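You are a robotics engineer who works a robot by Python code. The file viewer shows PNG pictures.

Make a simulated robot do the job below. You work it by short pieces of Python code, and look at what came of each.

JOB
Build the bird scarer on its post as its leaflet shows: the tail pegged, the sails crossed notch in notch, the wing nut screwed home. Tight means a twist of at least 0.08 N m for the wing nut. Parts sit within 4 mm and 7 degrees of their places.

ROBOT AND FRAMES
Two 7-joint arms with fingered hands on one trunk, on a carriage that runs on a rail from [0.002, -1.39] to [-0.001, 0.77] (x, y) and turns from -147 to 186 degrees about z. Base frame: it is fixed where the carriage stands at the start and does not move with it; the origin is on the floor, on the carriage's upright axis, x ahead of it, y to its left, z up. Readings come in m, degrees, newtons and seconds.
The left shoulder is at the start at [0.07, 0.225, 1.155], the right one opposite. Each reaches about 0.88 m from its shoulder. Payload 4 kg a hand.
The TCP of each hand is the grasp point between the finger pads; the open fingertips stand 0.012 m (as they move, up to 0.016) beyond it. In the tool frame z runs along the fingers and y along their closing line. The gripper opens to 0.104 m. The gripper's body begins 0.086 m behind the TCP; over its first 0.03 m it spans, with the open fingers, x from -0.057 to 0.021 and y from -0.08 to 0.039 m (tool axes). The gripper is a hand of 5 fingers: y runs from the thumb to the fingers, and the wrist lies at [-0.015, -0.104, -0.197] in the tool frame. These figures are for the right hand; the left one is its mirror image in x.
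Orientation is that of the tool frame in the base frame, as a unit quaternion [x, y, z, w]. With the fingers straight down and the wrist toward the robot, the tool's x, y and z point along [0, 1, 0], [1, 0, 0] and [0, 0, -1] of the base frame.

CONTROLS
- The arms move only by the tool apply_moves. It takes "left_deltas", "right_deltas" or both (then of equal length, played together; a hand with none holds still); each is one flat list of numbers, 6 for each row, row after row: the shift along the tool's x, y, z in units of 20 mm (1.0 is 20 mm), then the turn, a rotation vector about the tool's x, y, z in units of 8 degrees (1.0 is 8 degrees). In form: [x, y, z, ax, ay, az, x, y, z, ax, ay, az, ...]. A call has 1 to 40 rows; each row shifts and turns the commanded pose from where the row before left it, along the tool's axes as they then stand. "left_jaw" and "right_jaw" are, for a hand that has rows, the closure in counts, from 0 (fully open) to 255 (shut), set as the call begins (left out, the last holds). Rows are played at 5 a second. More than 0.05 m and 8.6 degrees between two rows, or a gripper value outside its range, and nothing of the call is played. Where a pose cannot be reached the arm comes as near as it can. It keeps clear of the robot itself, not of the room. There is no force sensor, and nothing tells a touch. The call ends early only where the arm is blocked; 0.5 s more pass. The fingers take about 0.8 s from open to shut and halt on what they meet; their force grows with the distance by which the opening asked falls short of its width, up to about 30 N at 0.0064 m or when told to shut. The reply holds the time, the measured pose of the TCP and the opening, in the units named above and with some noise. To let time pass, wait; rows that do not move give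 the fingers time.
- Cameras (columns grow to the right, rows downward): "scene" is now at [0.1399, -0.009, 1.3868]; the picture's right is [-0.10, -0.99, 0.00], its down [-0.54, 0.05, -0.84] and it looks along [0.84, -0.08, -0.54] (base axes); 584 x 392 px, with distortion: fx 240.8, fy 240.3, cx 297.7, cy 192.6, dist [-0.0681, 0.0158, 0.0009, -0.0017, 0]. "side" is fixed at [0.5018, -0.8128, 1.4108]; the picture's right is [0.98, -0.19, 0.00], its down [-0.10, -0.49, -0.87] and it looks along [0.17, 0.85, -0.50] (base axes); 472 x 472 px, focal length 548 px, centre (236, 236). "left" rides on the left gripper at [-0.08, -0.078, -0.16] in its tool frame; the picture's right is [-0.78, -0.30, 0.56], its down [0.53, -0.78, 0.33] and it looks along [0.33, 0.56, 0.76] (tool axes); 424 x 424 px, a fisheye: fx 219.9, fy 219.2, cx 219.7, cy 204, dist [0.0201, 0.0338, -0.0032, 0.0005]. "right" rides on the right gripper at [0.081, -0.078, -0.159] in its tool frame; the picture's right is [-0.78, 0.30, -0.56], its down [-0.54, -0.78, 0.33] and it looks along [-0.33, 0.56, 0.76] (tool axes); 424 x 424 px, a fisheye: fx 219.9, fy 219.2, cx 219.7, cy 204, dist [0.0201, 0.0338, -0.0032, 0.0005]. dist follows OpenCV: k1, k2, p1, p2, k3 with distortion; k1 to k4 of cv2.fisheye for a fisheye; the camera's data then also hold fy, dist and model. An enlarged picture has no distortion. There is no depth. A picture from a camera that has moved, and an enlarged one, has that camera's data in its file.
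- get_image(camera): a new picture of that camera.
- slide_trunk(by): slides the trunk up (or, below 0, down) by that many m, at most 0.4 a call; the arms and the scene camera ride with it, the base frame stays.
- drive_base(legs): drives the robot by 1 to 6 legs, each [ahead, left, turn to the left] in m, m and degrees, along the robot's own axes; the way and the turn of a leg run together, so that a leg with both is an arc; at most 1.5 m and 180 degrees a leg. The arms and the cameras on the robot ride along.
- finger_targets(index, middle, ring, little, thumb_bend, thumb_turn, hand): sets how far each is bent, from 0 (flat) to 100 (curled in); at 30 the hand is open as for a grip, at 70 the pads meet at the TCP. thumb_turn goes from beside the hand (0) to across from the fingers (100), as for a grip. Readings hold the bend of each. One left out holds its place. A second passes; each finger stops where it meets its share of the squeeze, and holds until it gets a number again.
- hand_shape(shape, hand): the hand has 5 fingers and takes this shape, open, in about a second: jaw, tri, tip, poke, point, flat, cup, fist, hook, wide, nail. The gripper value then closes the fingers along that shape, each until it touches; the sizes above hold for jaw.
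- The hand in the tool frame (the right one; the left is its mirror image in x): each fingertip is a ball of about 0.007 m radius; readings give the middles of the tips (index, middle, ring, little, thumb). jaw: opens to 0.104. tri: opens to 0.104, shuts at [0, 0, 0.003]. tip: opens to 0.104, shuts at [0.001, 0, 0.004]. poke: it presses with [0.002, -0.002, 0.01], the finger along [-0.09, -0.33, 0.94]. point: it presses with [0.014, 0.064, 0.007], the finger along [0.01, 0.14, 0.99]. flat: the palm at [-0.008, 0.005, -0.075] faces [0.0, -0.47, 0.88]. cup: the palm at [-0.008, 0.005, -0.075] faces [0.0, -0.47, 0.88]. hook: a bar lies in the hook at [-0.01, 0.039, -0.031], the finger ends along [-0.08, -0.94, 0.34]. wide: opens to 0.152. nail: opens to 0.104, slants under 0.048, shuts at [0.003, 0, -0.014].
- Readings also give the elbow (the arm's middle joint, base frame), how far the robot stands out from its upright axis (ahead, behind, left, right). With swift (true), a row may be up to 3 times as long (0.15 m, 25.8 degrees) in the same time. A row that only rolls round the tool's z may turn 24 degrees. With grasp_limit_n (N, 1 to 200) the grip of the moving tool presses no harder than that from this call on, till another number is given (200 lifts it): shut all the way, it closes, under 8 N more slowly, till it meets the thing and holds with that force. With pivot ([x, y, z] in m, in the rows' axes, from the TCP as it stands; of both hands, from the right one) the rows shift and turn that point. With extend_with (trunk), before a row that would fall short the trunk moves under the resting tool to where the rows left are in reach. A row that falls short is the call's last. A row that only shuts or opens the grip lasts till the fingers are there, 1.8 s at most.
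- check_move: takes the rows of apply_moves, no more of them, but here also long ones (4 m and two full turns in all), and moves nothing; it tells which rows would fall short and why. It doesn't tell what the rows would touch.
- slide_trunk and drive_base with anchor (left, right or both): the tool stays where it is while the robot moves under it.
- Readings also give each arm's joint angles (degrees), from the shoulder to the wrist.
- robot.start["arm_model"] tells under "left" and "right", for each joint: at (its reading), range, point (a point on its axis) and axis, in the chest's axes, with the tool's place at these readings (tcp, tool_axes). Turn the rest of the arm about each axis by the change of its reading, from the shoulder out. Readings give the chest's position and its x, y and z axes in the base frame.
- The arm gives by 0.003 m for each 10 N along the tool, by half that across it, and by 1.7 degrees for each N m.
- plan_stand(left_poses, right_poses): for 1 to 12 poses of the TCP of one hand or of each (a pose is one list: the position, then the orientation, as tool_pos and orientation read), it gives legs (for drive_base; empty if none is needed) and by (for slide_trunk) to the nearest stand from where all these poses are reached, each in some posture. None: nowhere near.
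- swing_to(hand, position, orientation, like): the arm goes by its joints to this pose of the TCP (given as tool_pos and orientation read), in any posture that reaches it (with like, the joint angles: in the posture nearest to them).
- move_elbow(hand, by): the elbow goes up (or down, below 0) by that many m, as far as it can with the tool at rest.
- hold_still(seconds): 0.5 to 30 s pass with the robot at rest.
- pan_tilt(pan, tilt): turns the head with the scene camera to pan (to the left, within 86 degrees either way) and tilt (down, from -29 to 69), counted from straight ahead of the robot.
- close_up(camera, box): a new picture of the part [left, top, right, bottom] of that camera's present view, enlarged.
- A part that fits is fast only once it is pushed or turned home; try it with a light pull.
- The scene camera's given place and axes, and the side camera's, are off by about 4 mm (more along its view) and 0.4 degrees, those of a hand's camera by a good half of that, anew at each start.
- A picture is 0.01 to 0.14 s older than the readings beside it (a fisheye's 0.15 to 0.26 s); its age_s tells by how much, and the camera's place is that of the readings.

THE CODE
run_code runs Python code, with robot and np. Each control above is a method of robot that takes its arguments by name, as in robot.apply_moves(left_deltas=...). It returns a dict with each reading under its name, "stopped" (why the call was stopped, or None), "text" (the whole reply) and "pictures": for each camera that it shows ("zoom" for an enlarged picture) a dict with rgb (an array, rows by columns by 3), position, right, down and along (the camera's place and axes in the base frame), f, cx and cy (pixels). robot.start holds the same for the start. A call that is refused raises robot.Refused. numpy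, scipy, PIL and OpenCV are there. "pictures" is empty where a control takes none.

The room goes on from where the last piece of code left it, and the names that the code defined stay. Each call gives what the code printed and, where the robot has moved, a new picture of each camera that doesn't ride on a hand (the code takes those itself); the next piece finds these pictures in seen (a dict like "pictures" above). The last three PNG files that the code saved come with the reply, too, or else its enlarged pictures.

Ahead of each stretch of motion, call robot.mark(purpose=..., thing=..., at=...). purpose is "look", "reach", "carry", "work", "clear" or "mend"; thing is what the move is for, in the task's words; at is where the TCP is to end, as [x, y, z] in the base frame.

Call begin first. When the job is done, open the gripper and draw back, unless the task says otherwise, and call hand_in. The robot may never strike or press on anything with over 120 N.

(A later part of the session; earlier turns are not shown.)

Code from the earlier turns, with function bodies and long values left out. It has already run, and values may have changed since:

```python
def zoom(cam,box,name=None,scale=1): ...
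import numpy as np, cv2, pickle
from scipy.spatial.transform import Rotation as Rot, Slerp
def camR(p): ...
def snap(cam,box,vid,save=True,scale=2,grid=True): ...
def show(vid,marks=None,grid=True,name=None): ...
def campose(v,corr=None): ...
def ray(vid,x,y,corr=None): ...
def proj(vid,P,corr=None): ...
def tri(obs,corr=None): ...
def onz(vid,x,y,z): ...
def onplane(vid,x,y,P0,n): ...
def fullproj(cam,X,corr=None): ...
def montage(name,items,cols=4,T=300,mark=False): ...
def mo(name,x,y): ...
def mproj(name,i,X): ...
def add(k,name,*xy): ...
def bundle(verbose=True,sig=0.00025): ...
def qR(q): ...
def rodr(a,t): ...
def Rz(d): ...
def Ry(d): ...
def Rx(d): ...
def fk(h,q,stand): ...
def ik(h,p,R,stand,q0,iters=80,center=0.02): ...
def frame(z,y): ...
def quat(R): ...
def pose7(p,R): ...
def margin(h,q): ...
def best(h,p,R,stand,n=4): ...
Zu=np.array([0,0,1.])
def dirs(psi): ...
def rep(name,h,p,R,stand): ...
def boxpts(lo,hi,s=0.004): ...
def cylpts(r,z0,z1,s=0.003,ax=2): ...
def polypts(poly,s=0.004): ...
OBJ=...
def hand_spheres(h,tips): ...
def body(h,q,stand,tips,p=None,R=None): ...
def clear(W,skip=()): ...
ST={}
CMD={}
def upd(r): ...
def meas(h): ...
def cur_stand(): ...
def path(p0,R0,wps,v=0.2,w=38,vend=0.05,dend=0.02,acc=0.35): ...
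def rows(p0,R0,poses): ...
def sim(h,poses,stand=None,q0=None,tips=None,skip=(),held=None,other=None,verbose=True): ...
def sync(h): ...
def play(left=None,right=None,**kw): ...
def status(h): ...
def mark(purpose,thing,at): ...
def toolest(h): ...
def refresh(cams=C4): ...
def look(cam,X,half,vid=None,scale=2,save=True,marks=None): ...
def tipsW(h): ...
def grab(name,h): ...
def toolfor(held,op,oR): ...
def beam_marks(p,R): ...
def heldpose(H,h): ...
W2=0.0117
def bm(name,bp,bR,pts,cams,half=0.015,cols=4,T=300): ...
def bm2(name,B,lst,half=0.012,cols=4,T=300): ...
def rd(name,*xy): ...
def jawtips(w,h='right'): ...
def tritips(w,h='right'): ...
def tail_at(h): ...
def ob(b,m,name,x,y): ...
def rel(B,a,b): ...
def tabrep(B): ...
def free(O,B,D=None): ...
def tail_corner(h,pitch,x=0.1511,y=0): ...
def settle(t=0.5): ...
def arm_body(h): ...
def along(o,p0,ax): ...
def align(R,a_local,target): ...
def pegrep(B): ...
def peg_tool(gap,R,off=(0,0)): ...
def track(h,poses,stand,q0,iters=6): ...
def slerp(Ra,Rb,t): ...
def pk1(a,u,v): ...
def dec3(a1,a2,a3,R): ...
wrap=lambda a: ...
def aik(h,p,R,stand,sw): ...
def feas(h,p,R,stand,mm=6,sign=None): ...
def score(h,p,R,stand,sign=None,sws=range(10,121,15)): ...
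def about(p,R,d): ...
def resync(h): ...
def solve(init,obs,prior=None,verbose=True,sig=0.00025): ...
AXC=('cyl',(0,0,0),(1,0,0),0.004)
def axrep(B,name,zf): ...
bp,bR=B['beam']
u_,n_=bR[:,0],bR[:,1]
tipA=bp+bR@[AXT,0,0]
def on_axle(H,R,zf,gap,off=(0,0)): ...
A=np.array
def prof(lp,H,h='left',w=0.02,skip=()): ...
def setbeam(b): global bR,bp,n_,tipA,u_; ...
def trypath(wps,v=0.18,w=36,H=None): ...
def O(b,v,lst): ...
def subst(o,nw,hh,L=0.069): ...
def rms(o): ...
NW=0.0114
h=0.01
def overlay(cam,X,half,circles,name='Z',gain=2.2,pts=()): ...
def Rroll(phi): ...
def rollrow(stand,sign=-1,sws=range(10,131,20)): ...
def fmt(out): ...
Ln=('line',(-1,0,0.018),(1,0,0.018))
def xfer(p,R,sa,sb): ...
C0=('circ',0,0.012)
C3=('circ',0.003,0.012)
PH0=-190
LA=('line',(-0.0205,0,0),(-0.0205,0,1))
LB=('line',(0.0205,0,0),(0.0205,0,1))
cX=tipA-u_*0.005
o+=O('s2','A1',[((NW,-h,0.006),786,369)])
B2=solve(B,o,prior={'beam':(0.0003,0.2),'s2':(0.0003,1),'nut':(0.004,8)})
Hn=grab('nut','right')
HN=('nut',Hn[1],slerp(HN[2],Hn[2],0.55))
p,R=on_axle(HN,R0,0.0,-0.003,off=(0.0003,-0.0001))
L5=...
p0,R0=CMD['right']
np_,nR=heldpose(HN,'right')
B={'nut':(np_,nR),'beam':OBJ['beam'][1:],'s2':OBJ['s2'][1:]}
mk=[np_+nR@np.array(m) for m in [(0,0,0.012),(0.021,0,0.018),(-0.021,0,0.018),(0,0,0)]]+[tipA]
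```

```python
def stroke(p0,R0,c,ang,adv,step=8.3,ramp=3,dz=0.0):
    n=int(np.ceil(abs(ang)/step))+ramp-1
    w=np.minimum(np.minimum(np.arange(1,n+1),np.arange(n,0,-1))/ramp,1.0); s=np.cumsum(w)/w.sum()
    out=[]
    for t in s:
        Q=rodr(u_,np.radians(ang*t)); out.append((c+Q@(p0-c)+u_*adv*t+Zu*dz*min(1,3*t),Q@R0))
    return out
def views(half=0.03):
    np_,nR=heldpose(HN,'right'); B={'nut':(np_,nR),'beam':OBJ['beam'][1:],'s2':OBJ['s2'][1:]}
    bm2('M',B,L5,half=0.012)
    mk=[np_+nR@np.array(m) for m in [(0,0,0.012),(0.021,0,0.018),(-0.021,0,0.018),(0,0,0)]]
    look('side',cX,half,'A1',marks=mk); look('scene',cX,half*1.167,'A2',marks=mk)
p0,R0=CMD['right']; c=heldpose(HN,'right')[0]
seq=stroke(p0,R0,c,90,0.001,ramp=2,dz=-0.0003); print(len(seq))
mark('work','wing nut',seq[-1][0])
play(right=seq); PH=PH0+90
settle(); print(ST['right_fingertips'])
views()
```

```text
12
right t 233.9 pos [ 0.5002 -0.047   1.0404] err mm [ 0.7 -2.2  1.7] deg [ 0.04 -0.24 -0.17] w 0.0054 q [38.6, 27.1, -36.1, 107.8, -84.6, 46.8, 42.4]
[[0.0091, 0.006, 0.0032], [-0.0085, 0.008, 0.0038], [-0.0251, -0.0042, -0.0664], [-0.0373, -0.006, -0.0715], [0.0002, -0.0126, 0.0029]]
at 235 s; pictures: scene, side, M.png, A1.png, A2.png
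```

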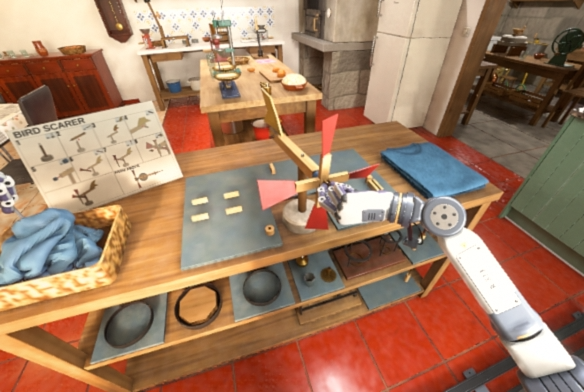

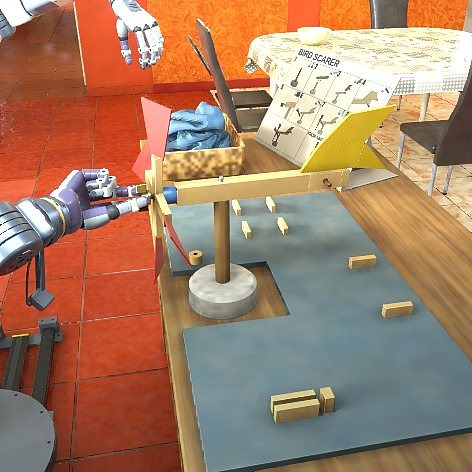

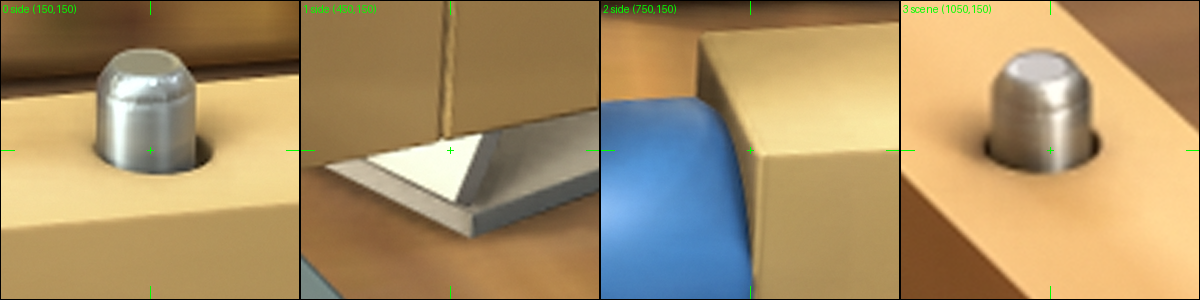

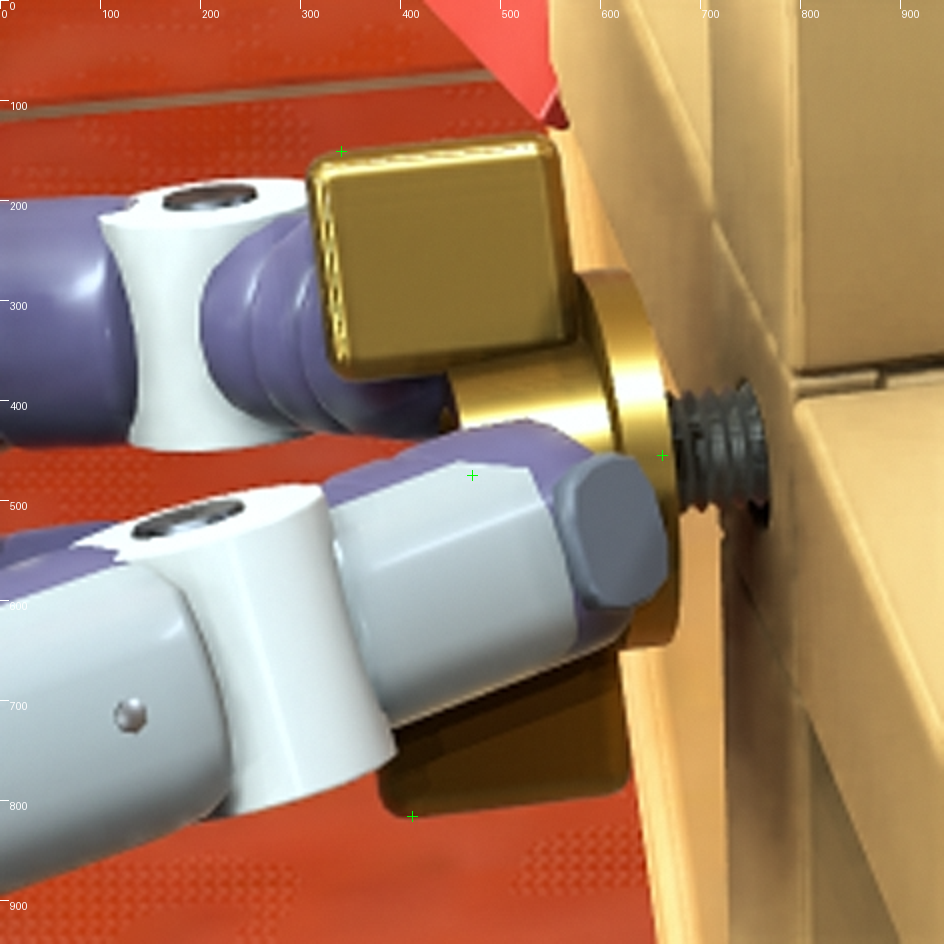

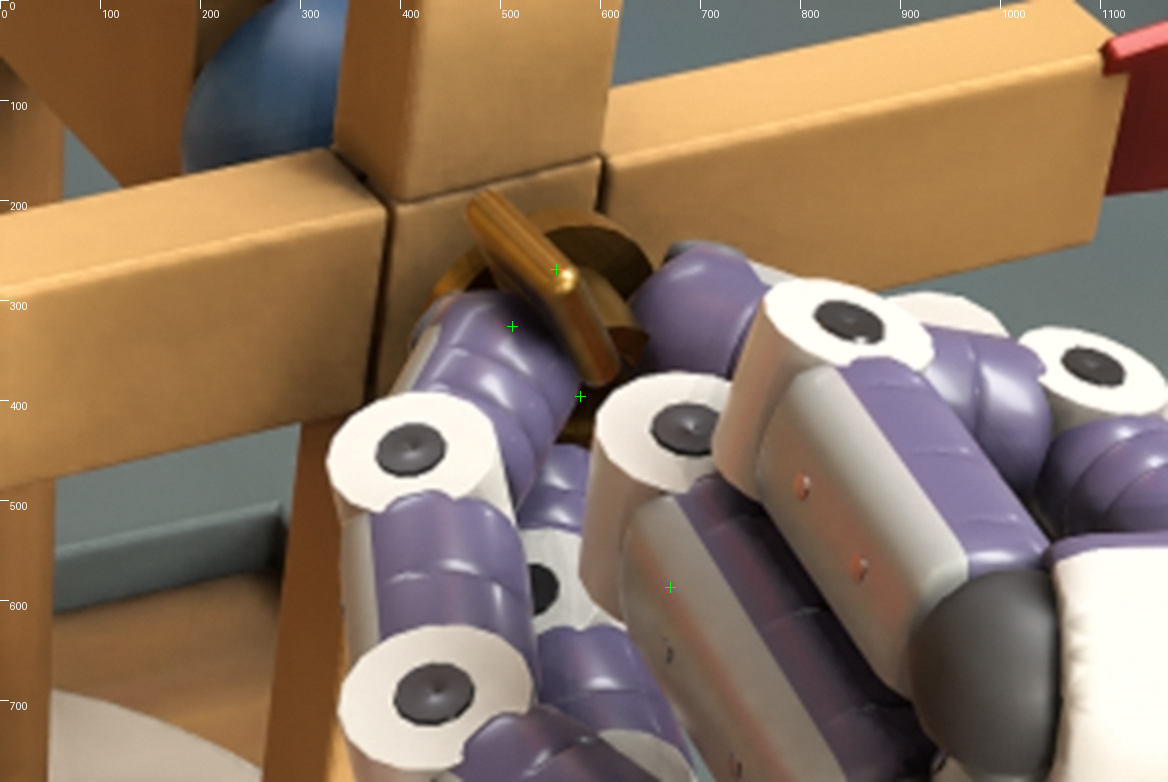

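```python
p0,R0=CMD['right']; c=heldpose(HN,'right')[0]
seq=stroke(p0,R0,c,240,0.0006,step=13,ramp=3); print(len(seq))
sim('right',seq,tips=ST['right_fingertips'],skip=('nut',),other=arm_body('left'))
t=robot.check_move(right_deltas=rows(p0,R0,seq))['text'].split('\n')[0]; print(t); assert 'every row' in t
r=play(right=seq,swift=True); PH+=240
settle(); print(ST['right_fingertips'],ST['right_elbow'],ST["right joints allow a turn about the tool's z of"])
views()
```

```text
21
right 21 rows; ik err 0.1669 margin (np.float64(1.0), 11, array([ -6., -22., -19., 111., -27.,   7.,  42.])) end q [ 22. -22. -30. 120. -27. -96. 137.] elbow [0.131 0.021 0.872]
  clear: {'beam': (0, 19, 52), 'spacer': (21, 19, 52), 's1': (9, 20, 52), 's2': (9, 20, 52)}
every row is in reach
right t 242.4 pos [ 0.5006 -0.0485  1.04  ] err mm [ 0.1 -0.9  0.6] deg [-2.64 -0.44 -0.06] w 0.0054 q [32.7, -6.7, -40.0, 120.4, 164.4, 102.2, -25.8]
[[0.009, 0.0051, 0.0043], [-0.009, 0.0067, 0.004], [-0.0251, -0.0042, -0.0664], [-0.0373, -0.006, -0.0715], [-0.0005, -0.013, 0.001]] [0.144, -0.0853, 0.8786] [0.0, -350.0]
at 243 s; pictures: scene, side, M.png, A1.png, A2.png
```

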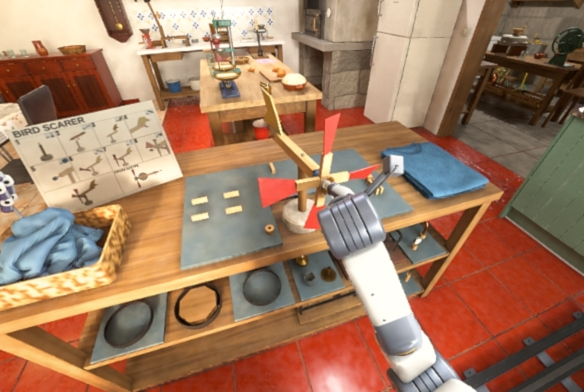

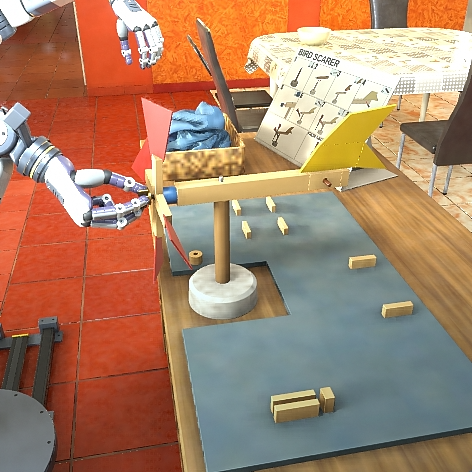

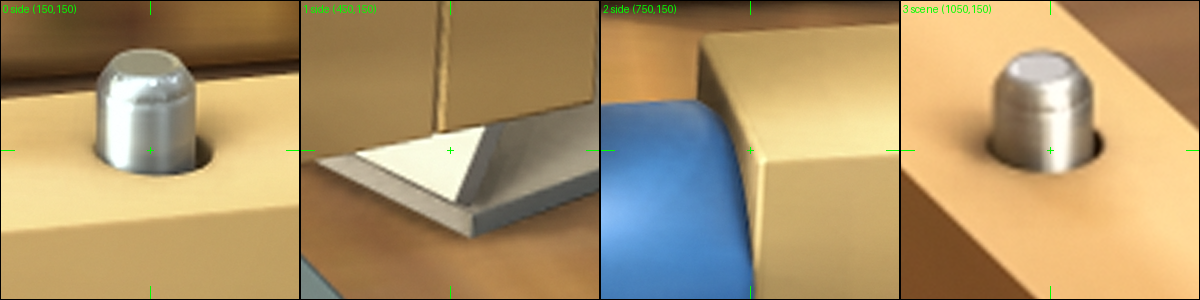

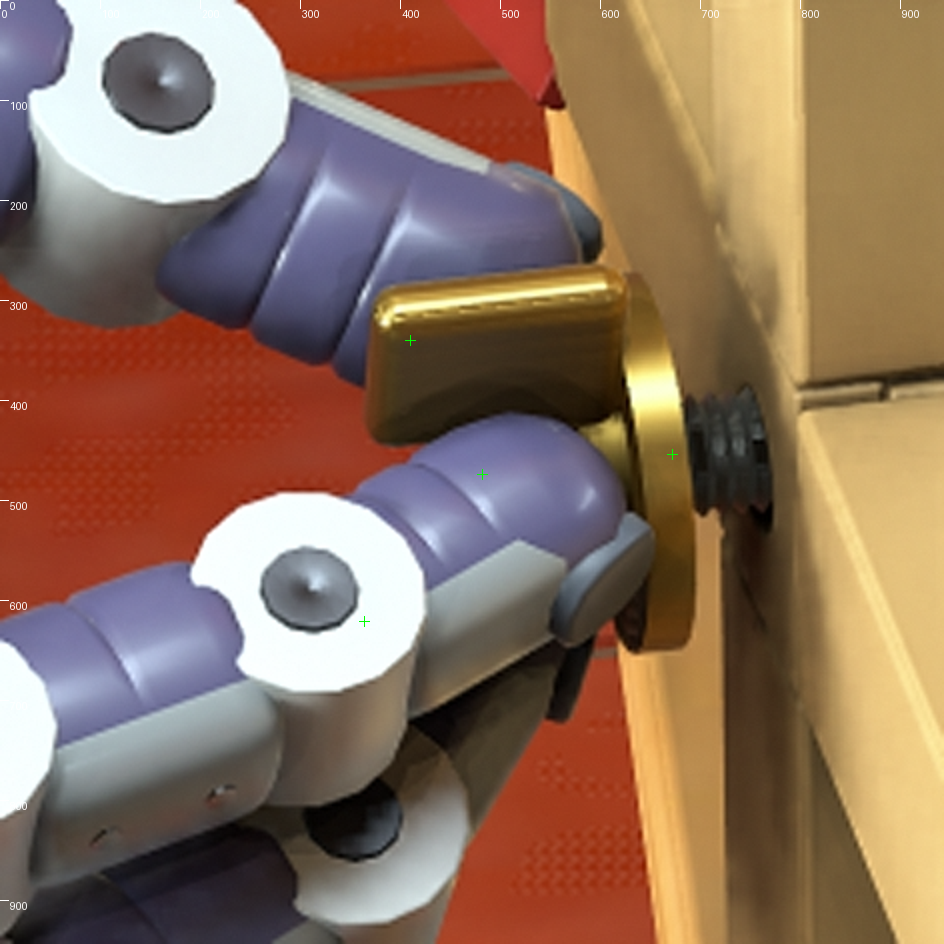

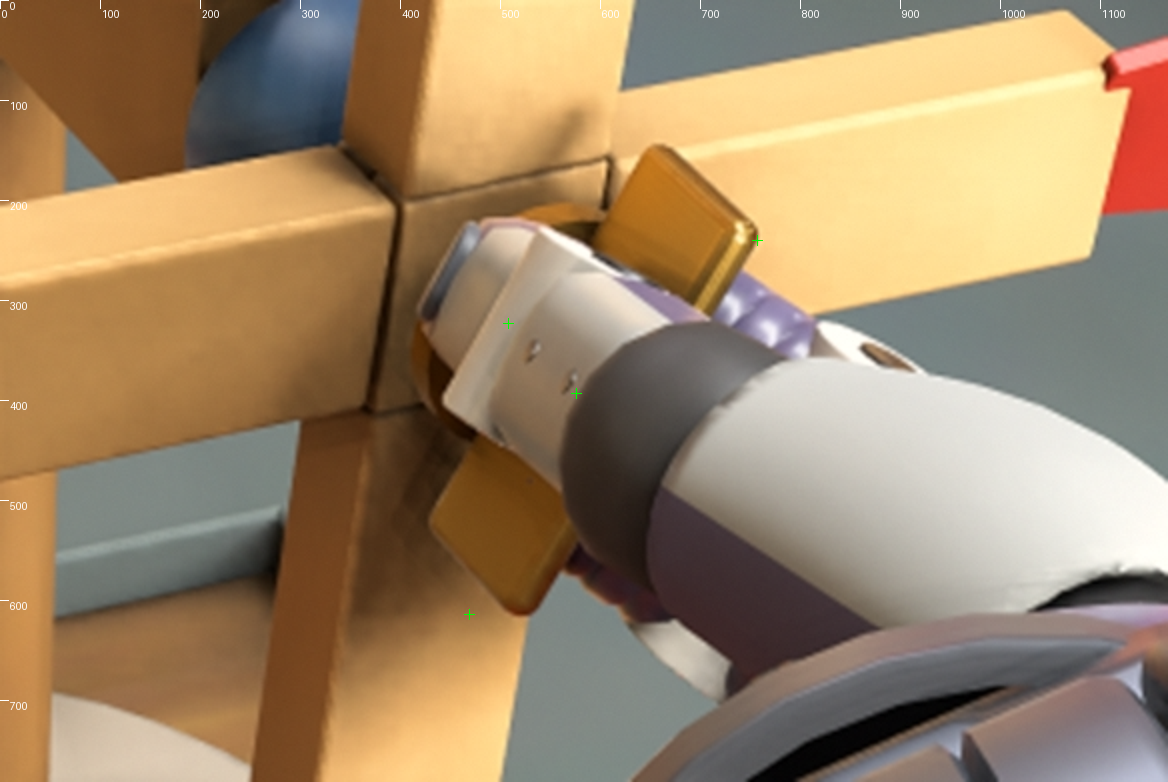

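```python
print(r['text'][:600])
import ast
def cmdpose(h):
    def q(d):
        t=robot.check_move(**{h+'_deltas':d})['text']; return np.array(ast.literal_eval(t.split('(base frame): ')[1].split('\n')[0]))
    W=q([0]*6); X=(q([10,0,0,0,0,0])-q([-10,0,0,0,0,0])).mean(0)/0.4; Y=(q([0,10,0,0,0,0])-q([0,-10,0,0,0,0])).mean(0)/0.4
    U,_,Vt=np.linalg.svd(np.c_[X,Y,np.cross(X,Y)]); R=U@Vt
    return (W-np.array(ST[h+'_fingertips'])@R.T).mean(0),R,np.linalg.norm(X),np.linalg.norm(Y)
p,R,a,b=cmdpose('right'); print(a,b,(p-CMD['right'][0])*1000,np.degrees(Rot.from_matrix(R@CMD['right'][1].T).as_rotvec()))
p,R,a,b=cmdpose('left'); print(a,b,(p-CMD['left'][0])*1000,np.degrees(Rot.from_matrix(R@CMD['left'][1].T).as_rotvec()))
look('right',cX,0.03,'A4')
```

```text
t: 242.4
left_tool_pos: [0.5263, 0.5567, 1.1114]
left_orientation: [0.953, 0.303, 0.001, 0.001]
left_gripper_width: 0.0435
left_shape: jaw
left_bend: [53.0, 53.0, 54.0, 54.0, 53.0, 100.0]
left_fingertips: [[-0.0064, 0.0294, 0.0038], [0.0112, 0.0285, 0.0037], [0.0278, 0.0291, -0.0004], [0.043, 0.0314, -0.0124], [0.0, -0.0295, 0.0033]]
left_joint angles: [80.0, 121.8, -59.1, 101.3, 124.2, -82.0, -39.3]
left_elbow: [0.1796, 0.6989, 1.1889]
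right_tool_pos: [0.5006, -0.0485, 1.04]
right_orientation: [0.709, -0.267, 0.584, -0.292]
right_gripper_width: 0.0054
right_shape: tri
right_bend: [70.0, 70.0,
1.0002056038635256 1.0008580069120692 [ 1.1556 -1.3752  1.5603] [-2.7939 -0.3856  0.0098]
1.0002121025062634 1.000044249021012 [ 0.0015  0.0031 -0.0327] [-0.1077 -0.0552 -0.0101]
at 243 s; pictures: scene, side, A4.png
```

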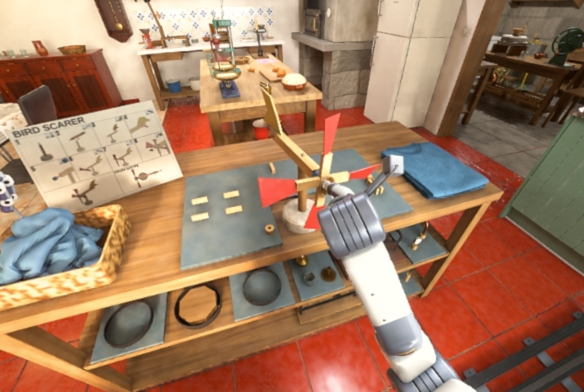

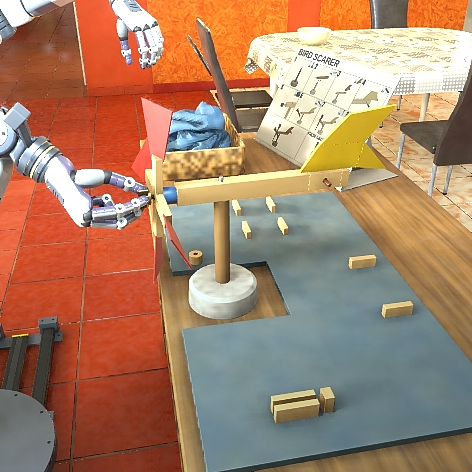

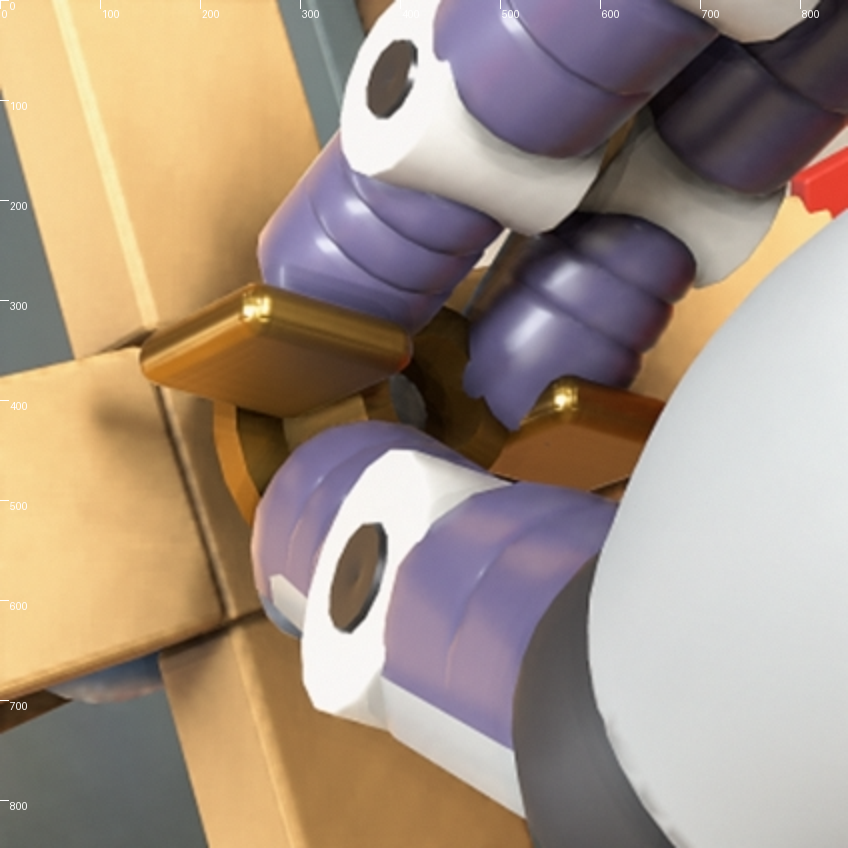

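```python
p,R,a,b=cmdpose('right'); CMD['right']=(p,R)
p0,R0=CMD['right']
mark('work','wing nut',p0-u_*0.0028)
play(right=[(p0-u_*0.001-Zu*0.0003,R0),(p0-u_*0.002-Zu*0.0005,R0),(p0-u_*0.0028-Zu*0.0005,R0)])
settle()
views()
```

```text
right t 243.8 pos [ 0.4994 -0.0465  1.041 ] err mm [0.5 2.8 0.4] deg [0.02 0.03 0.16] w 0.0054 q [32.5, -6.5, -40.2, 120.5, 164.1, 102.0, -25.8]
at 244 s; pictures: scene, side, M.png, A1.png, A2.png
```

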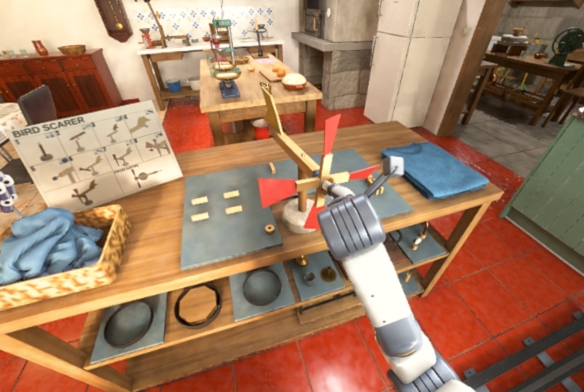

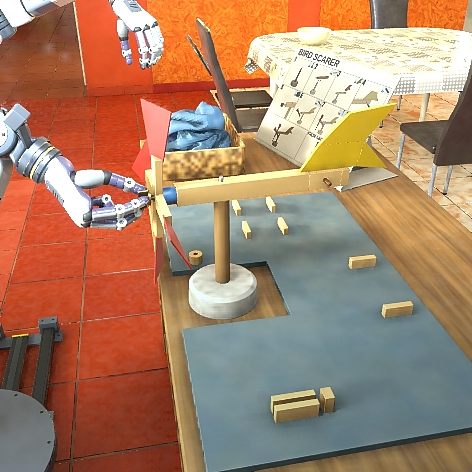

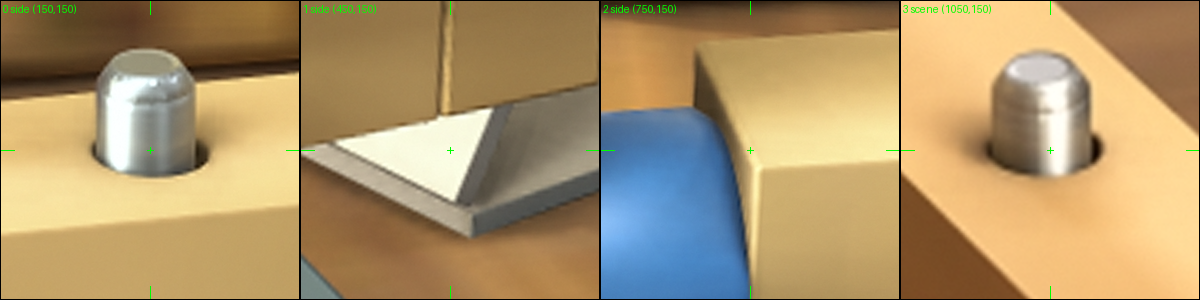

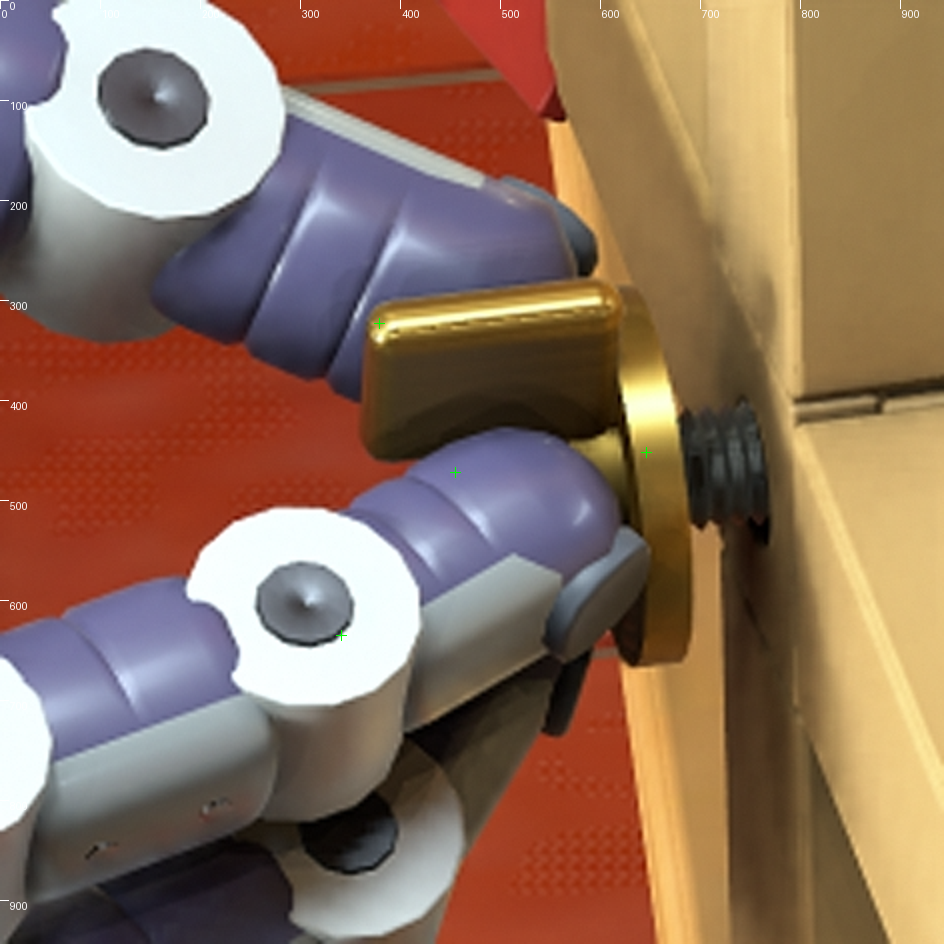

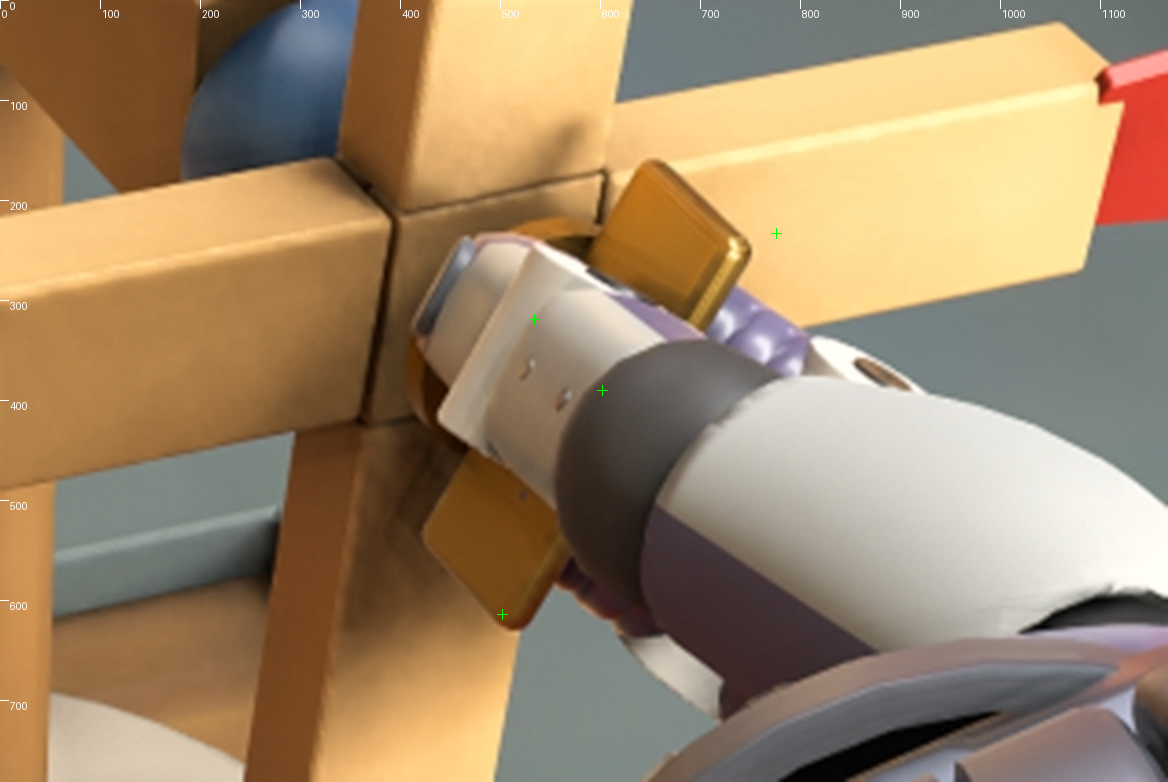

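```python
p0,R0=CMD['right']
play(right=[(p0-u_*0.0008+Zu*0.0002,R0),(p0-u_*0.0016+Zu*0.0004,R0)])
settle()
views()
```

```text
right t 244.8 pos [ 0.499  -0.0465  1.0411] err mm [1.7 3.  0. ] deg [0.02 0.03 0.16] w 0.0053 q [32.5, -6.5, -40.2, 120.8, 164.1, 102.2, -25.9]
at 245 s; pictures: scene, side, M.png, A1.png, A2.png
```

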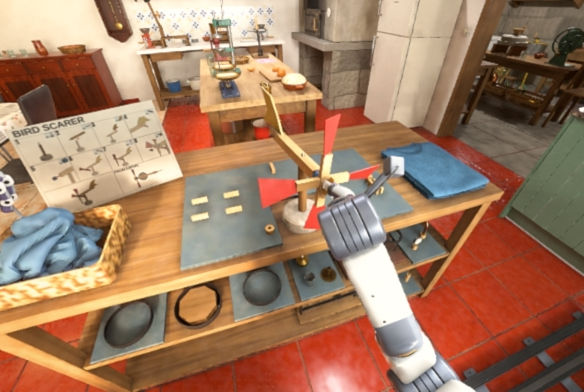

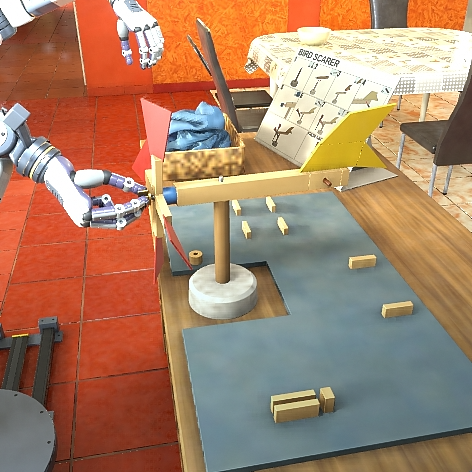

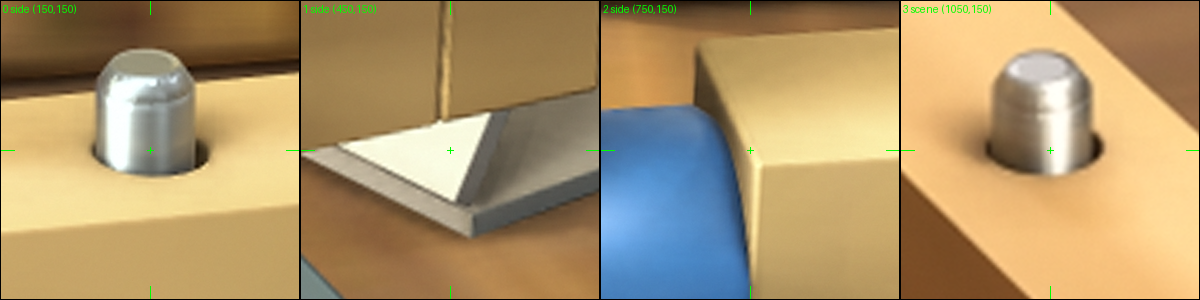

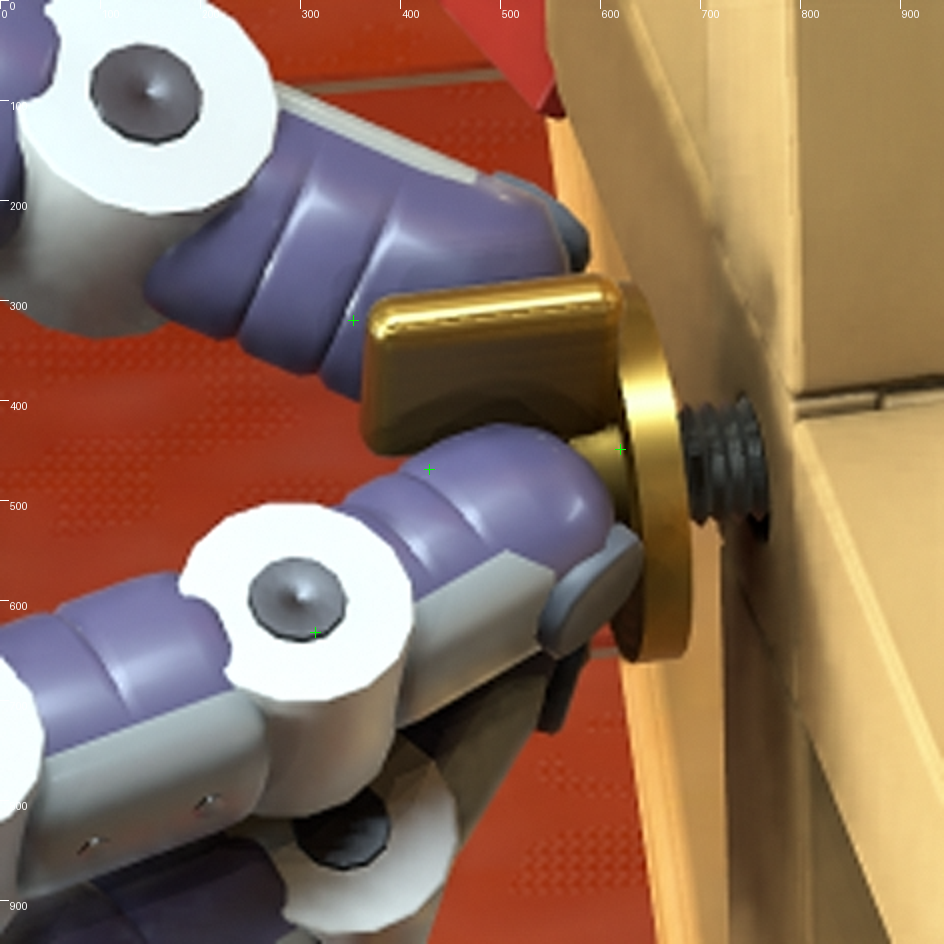

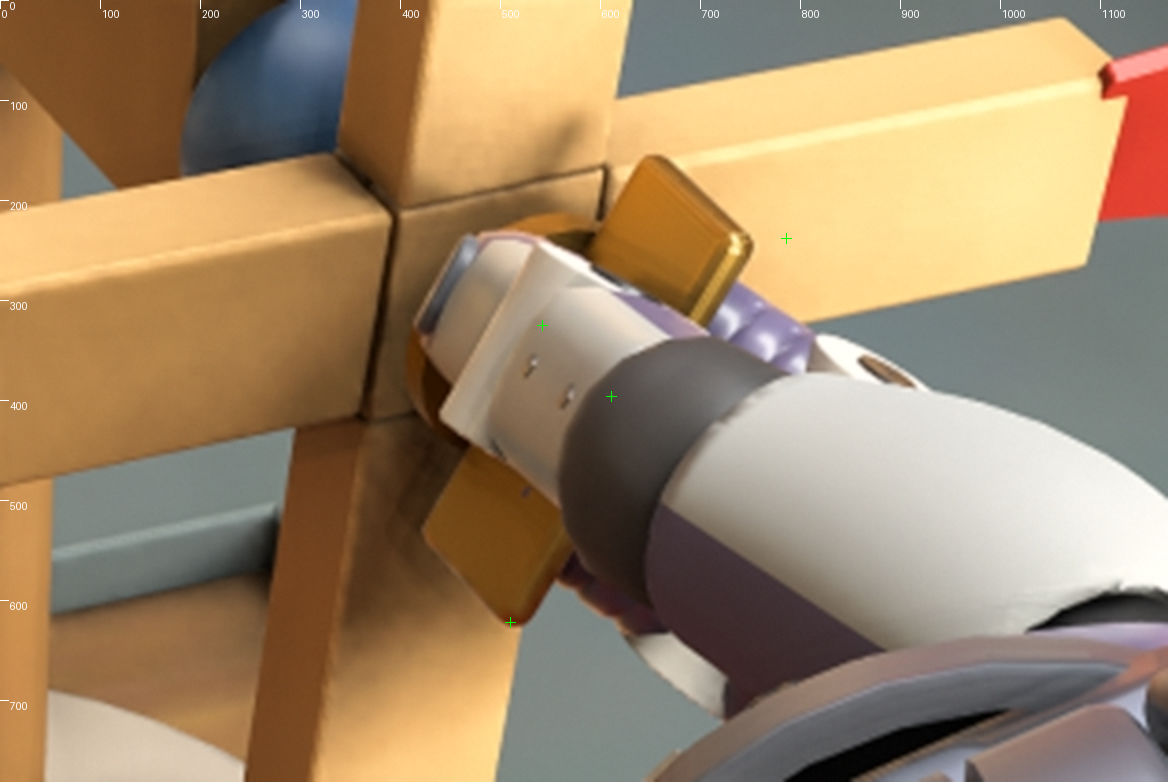

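```python
setbeam((np.array([0.6282,-0.0302,1.0351]),Rot.from_euler('ZYX',[7.5,2.25,0],degrees=True).as_matrix()))
OBJ['nut']=('nut',tipA+u_*0.0065,OBJ['nut'][2])
nh=np.array([-u_[1],u_[0],0]); nh/=np.linalg.norm(nh)
RL=frame(-bR[:,2],-nh); pL=bp+bR@[0.068,0,-0.001]
pl0,Rl0=CMD['left']
lp=path(pl0,Rl0,[(A([0.62,0.25,1.14]),slerp(Rl0,RL,0.6)),(pL+[0,0.02,0.075],RL),(pL+[0,0,0.04],RL),(pL,RL)],v=0.24,w=40,vend=0.06)
prof(lp,('peg',np.array([0,0,-1.]),np.eye(3)),w=0.044)
p0,R0=CMD['right']
Rsp=Rroll(30); psp=tipA-u_*0.05
rp=path(p0,R0,[(p0-u_*0.012,R0),(psp,Rsp)],v=0.1,w=41,vend=0.1)
sim('right',rp,tips=tritips(0.05))
print(len(lp),len(rp),robot.check_move(left_deltas=rows(pl0,Rl0,lp))['text'].split('\n')[0],robot.check_move(right_deltas=rows(p0,R0,rp))['text'].split('\n')[0])
```

```text
0 [0.529 0.547 1.113] [ 80. 121. -58. 102. 124. -82. -38.] el [0.19 0.7  1.19] {} {}
1 [0.536 0.525 1.118] [ 79. 118. -57. 103. 123. -82. -35.] el [0.2  0.7  1.19] {} {}
2 [0.546 0.49  1.124] [ 78. 113. -53. 104. 122. -82. -31.] el [0.23 0.69 1.19] {} {}
3 [0.56  0.447 1.13 ] [ 76. 107. -49. 105. 119. -82. -26.] el [0.27 0.68 1.19] {} {}
4 [0.573 0.403 1.134] [ 74.  99. -44. 105. 115. -84. -21.] el [0.31 0.67 1.18] {} {}
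5 [0.587 0.359 1.137] [ 74.  89. -41. 104. 111. -87. -16.] el [0.36 0.64 1.16] {} {}
6 [0.6   0.315 1.139] [ 75.  80. -40. 101. 106. -90. -13.] el [0.4  0.61 1.15] {} {}
7 [0.614 0.271 1.14 ] [ 78.  71. -41.  98. 101. -92. -11.] el [0.44 0.57 1.14] {} {}
8 [0.627 0.227 1.14 ] [ 81.  64. -44.  94.  98. -92. -11.] el [0.46 0.54 1.14] {} {}
9 [0.642 0.183 1.138] [ 83.  56. -47.  88.  95. -92. -12.] el [0.48 0.5  1.14] {} {}
10 [0.658 0.14  1.135] [ 85.  49. -49.  81.  93. -91. -14.] el [0.5  0.46 1.15] {} {}
11 [0.673 0.097 1.13 ] [ 87.  42. -52.  73.  91. -90. -18.] el [0.51 0.42 1.15] {} {}
12 [0.686 0.053 1.123] [ 89.  35. -54.  64.  90. -88. -22.] el [0.51 0.37 1.16] {} {}
13 [0.695 0.012 1.112] [ 90.  28. -56.  56.  88. -86. -25.] el [0.51 0.33 1.17] {'beam': 54, 'tail': 58} {}
14 [ 0.696 -0.014  1.092] [ 89.  25. -57.  52.  88. -83. -26.] el [0.51 0.31 1.16] {'beam': 35, 'tail': 51} {}
15 [ 0.696 -0.021  1.068] [ 87.  25. -58.  53.  87. -81. -26.] el [0.51 0.31 1.15] {'post': 58, 'beam': 17, 'tail': 42} {}
16 [ 0.696 -0.021  1.052] [ 85.  25. -58.  54.  87. -79. -26.] el [0.51 0.32 1.14] {'post': 55, 'beam': 10, 'tail': 34} {}
17 [ 0.696 -0.021  1.04 ] [ 84.  26. -58.  55.  87. -78. -27.] el [0.51 0.32 1.13] {'post': 51, 'beam': 10, 'tail': 30} {}
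18 [ 0.696 -0.021  1.031] [ 83.  26. -59.  56.  87. -77. -27.] el [0.51 0.32 1.13] {'post': 49, 'beam': 10, 'tail': 29} {}
right 15 rows; ik err 0.0000 margin (np.float64(1.733180093759671), 0, array([ 30.,  -8., -39., 123., 162., 103., -29.])) end q [ 31.  30. -65. 120. 104.  54. -49.] elbow [ 0.013 -0.244  0.896]
  clear: {'beam': (24, 0, 52), 'spacer': (35, 0, 52), 'nut': (18, 0, 23), 's1': (23, 0, 52), 's2': (22, 0, 52)}
19 15 every row is in reach every row is in reach
at 245 s; pictures: scene, side
```

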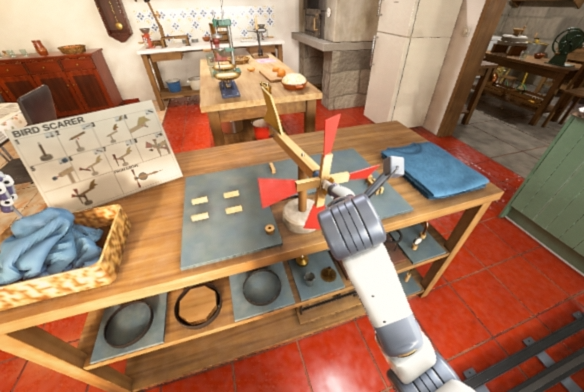

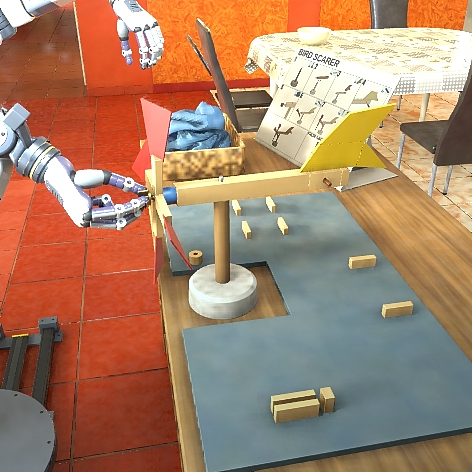

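```python
mark('clear','wing nut',tipA-u_*0.042)
play(right=[CMD['right']],right_jaw=140)
refresh()
B={'beam':OBJ['beam'][1:]}
L6=[('side','beam',(0,0,0.015)),('side','beam',(0.21,-W2,-0.015)),('side','beam',(-0.075,-W2,0.015)),('scene','beam',(0,0,0.015)),('scene','beam',(0.21,W2,-0.015)),('scene','beam',(-0.075,W2,0.015)),('side','beam',(0.18,-0.027,0)),('scene','beam',(0.18,0.027,0))]
bm2('M',B,L6,half=0.012)
look('side',cX,0.03,'A1'); look('right',cX,0.03,'A4')
```

```text
right t 246.7 pos [ 0.4975 -0.0496  1.0405] err mm [ 0.2 -0.1 -0.6] deg [0.02 0.03 0.16] w 0.0474 q [32.4, -6.4, -40.1, 121.0, 164.2, 102.3, -25.9]
at 247 s; pictures: scene, side, M.png, A1.png, A4.png
```

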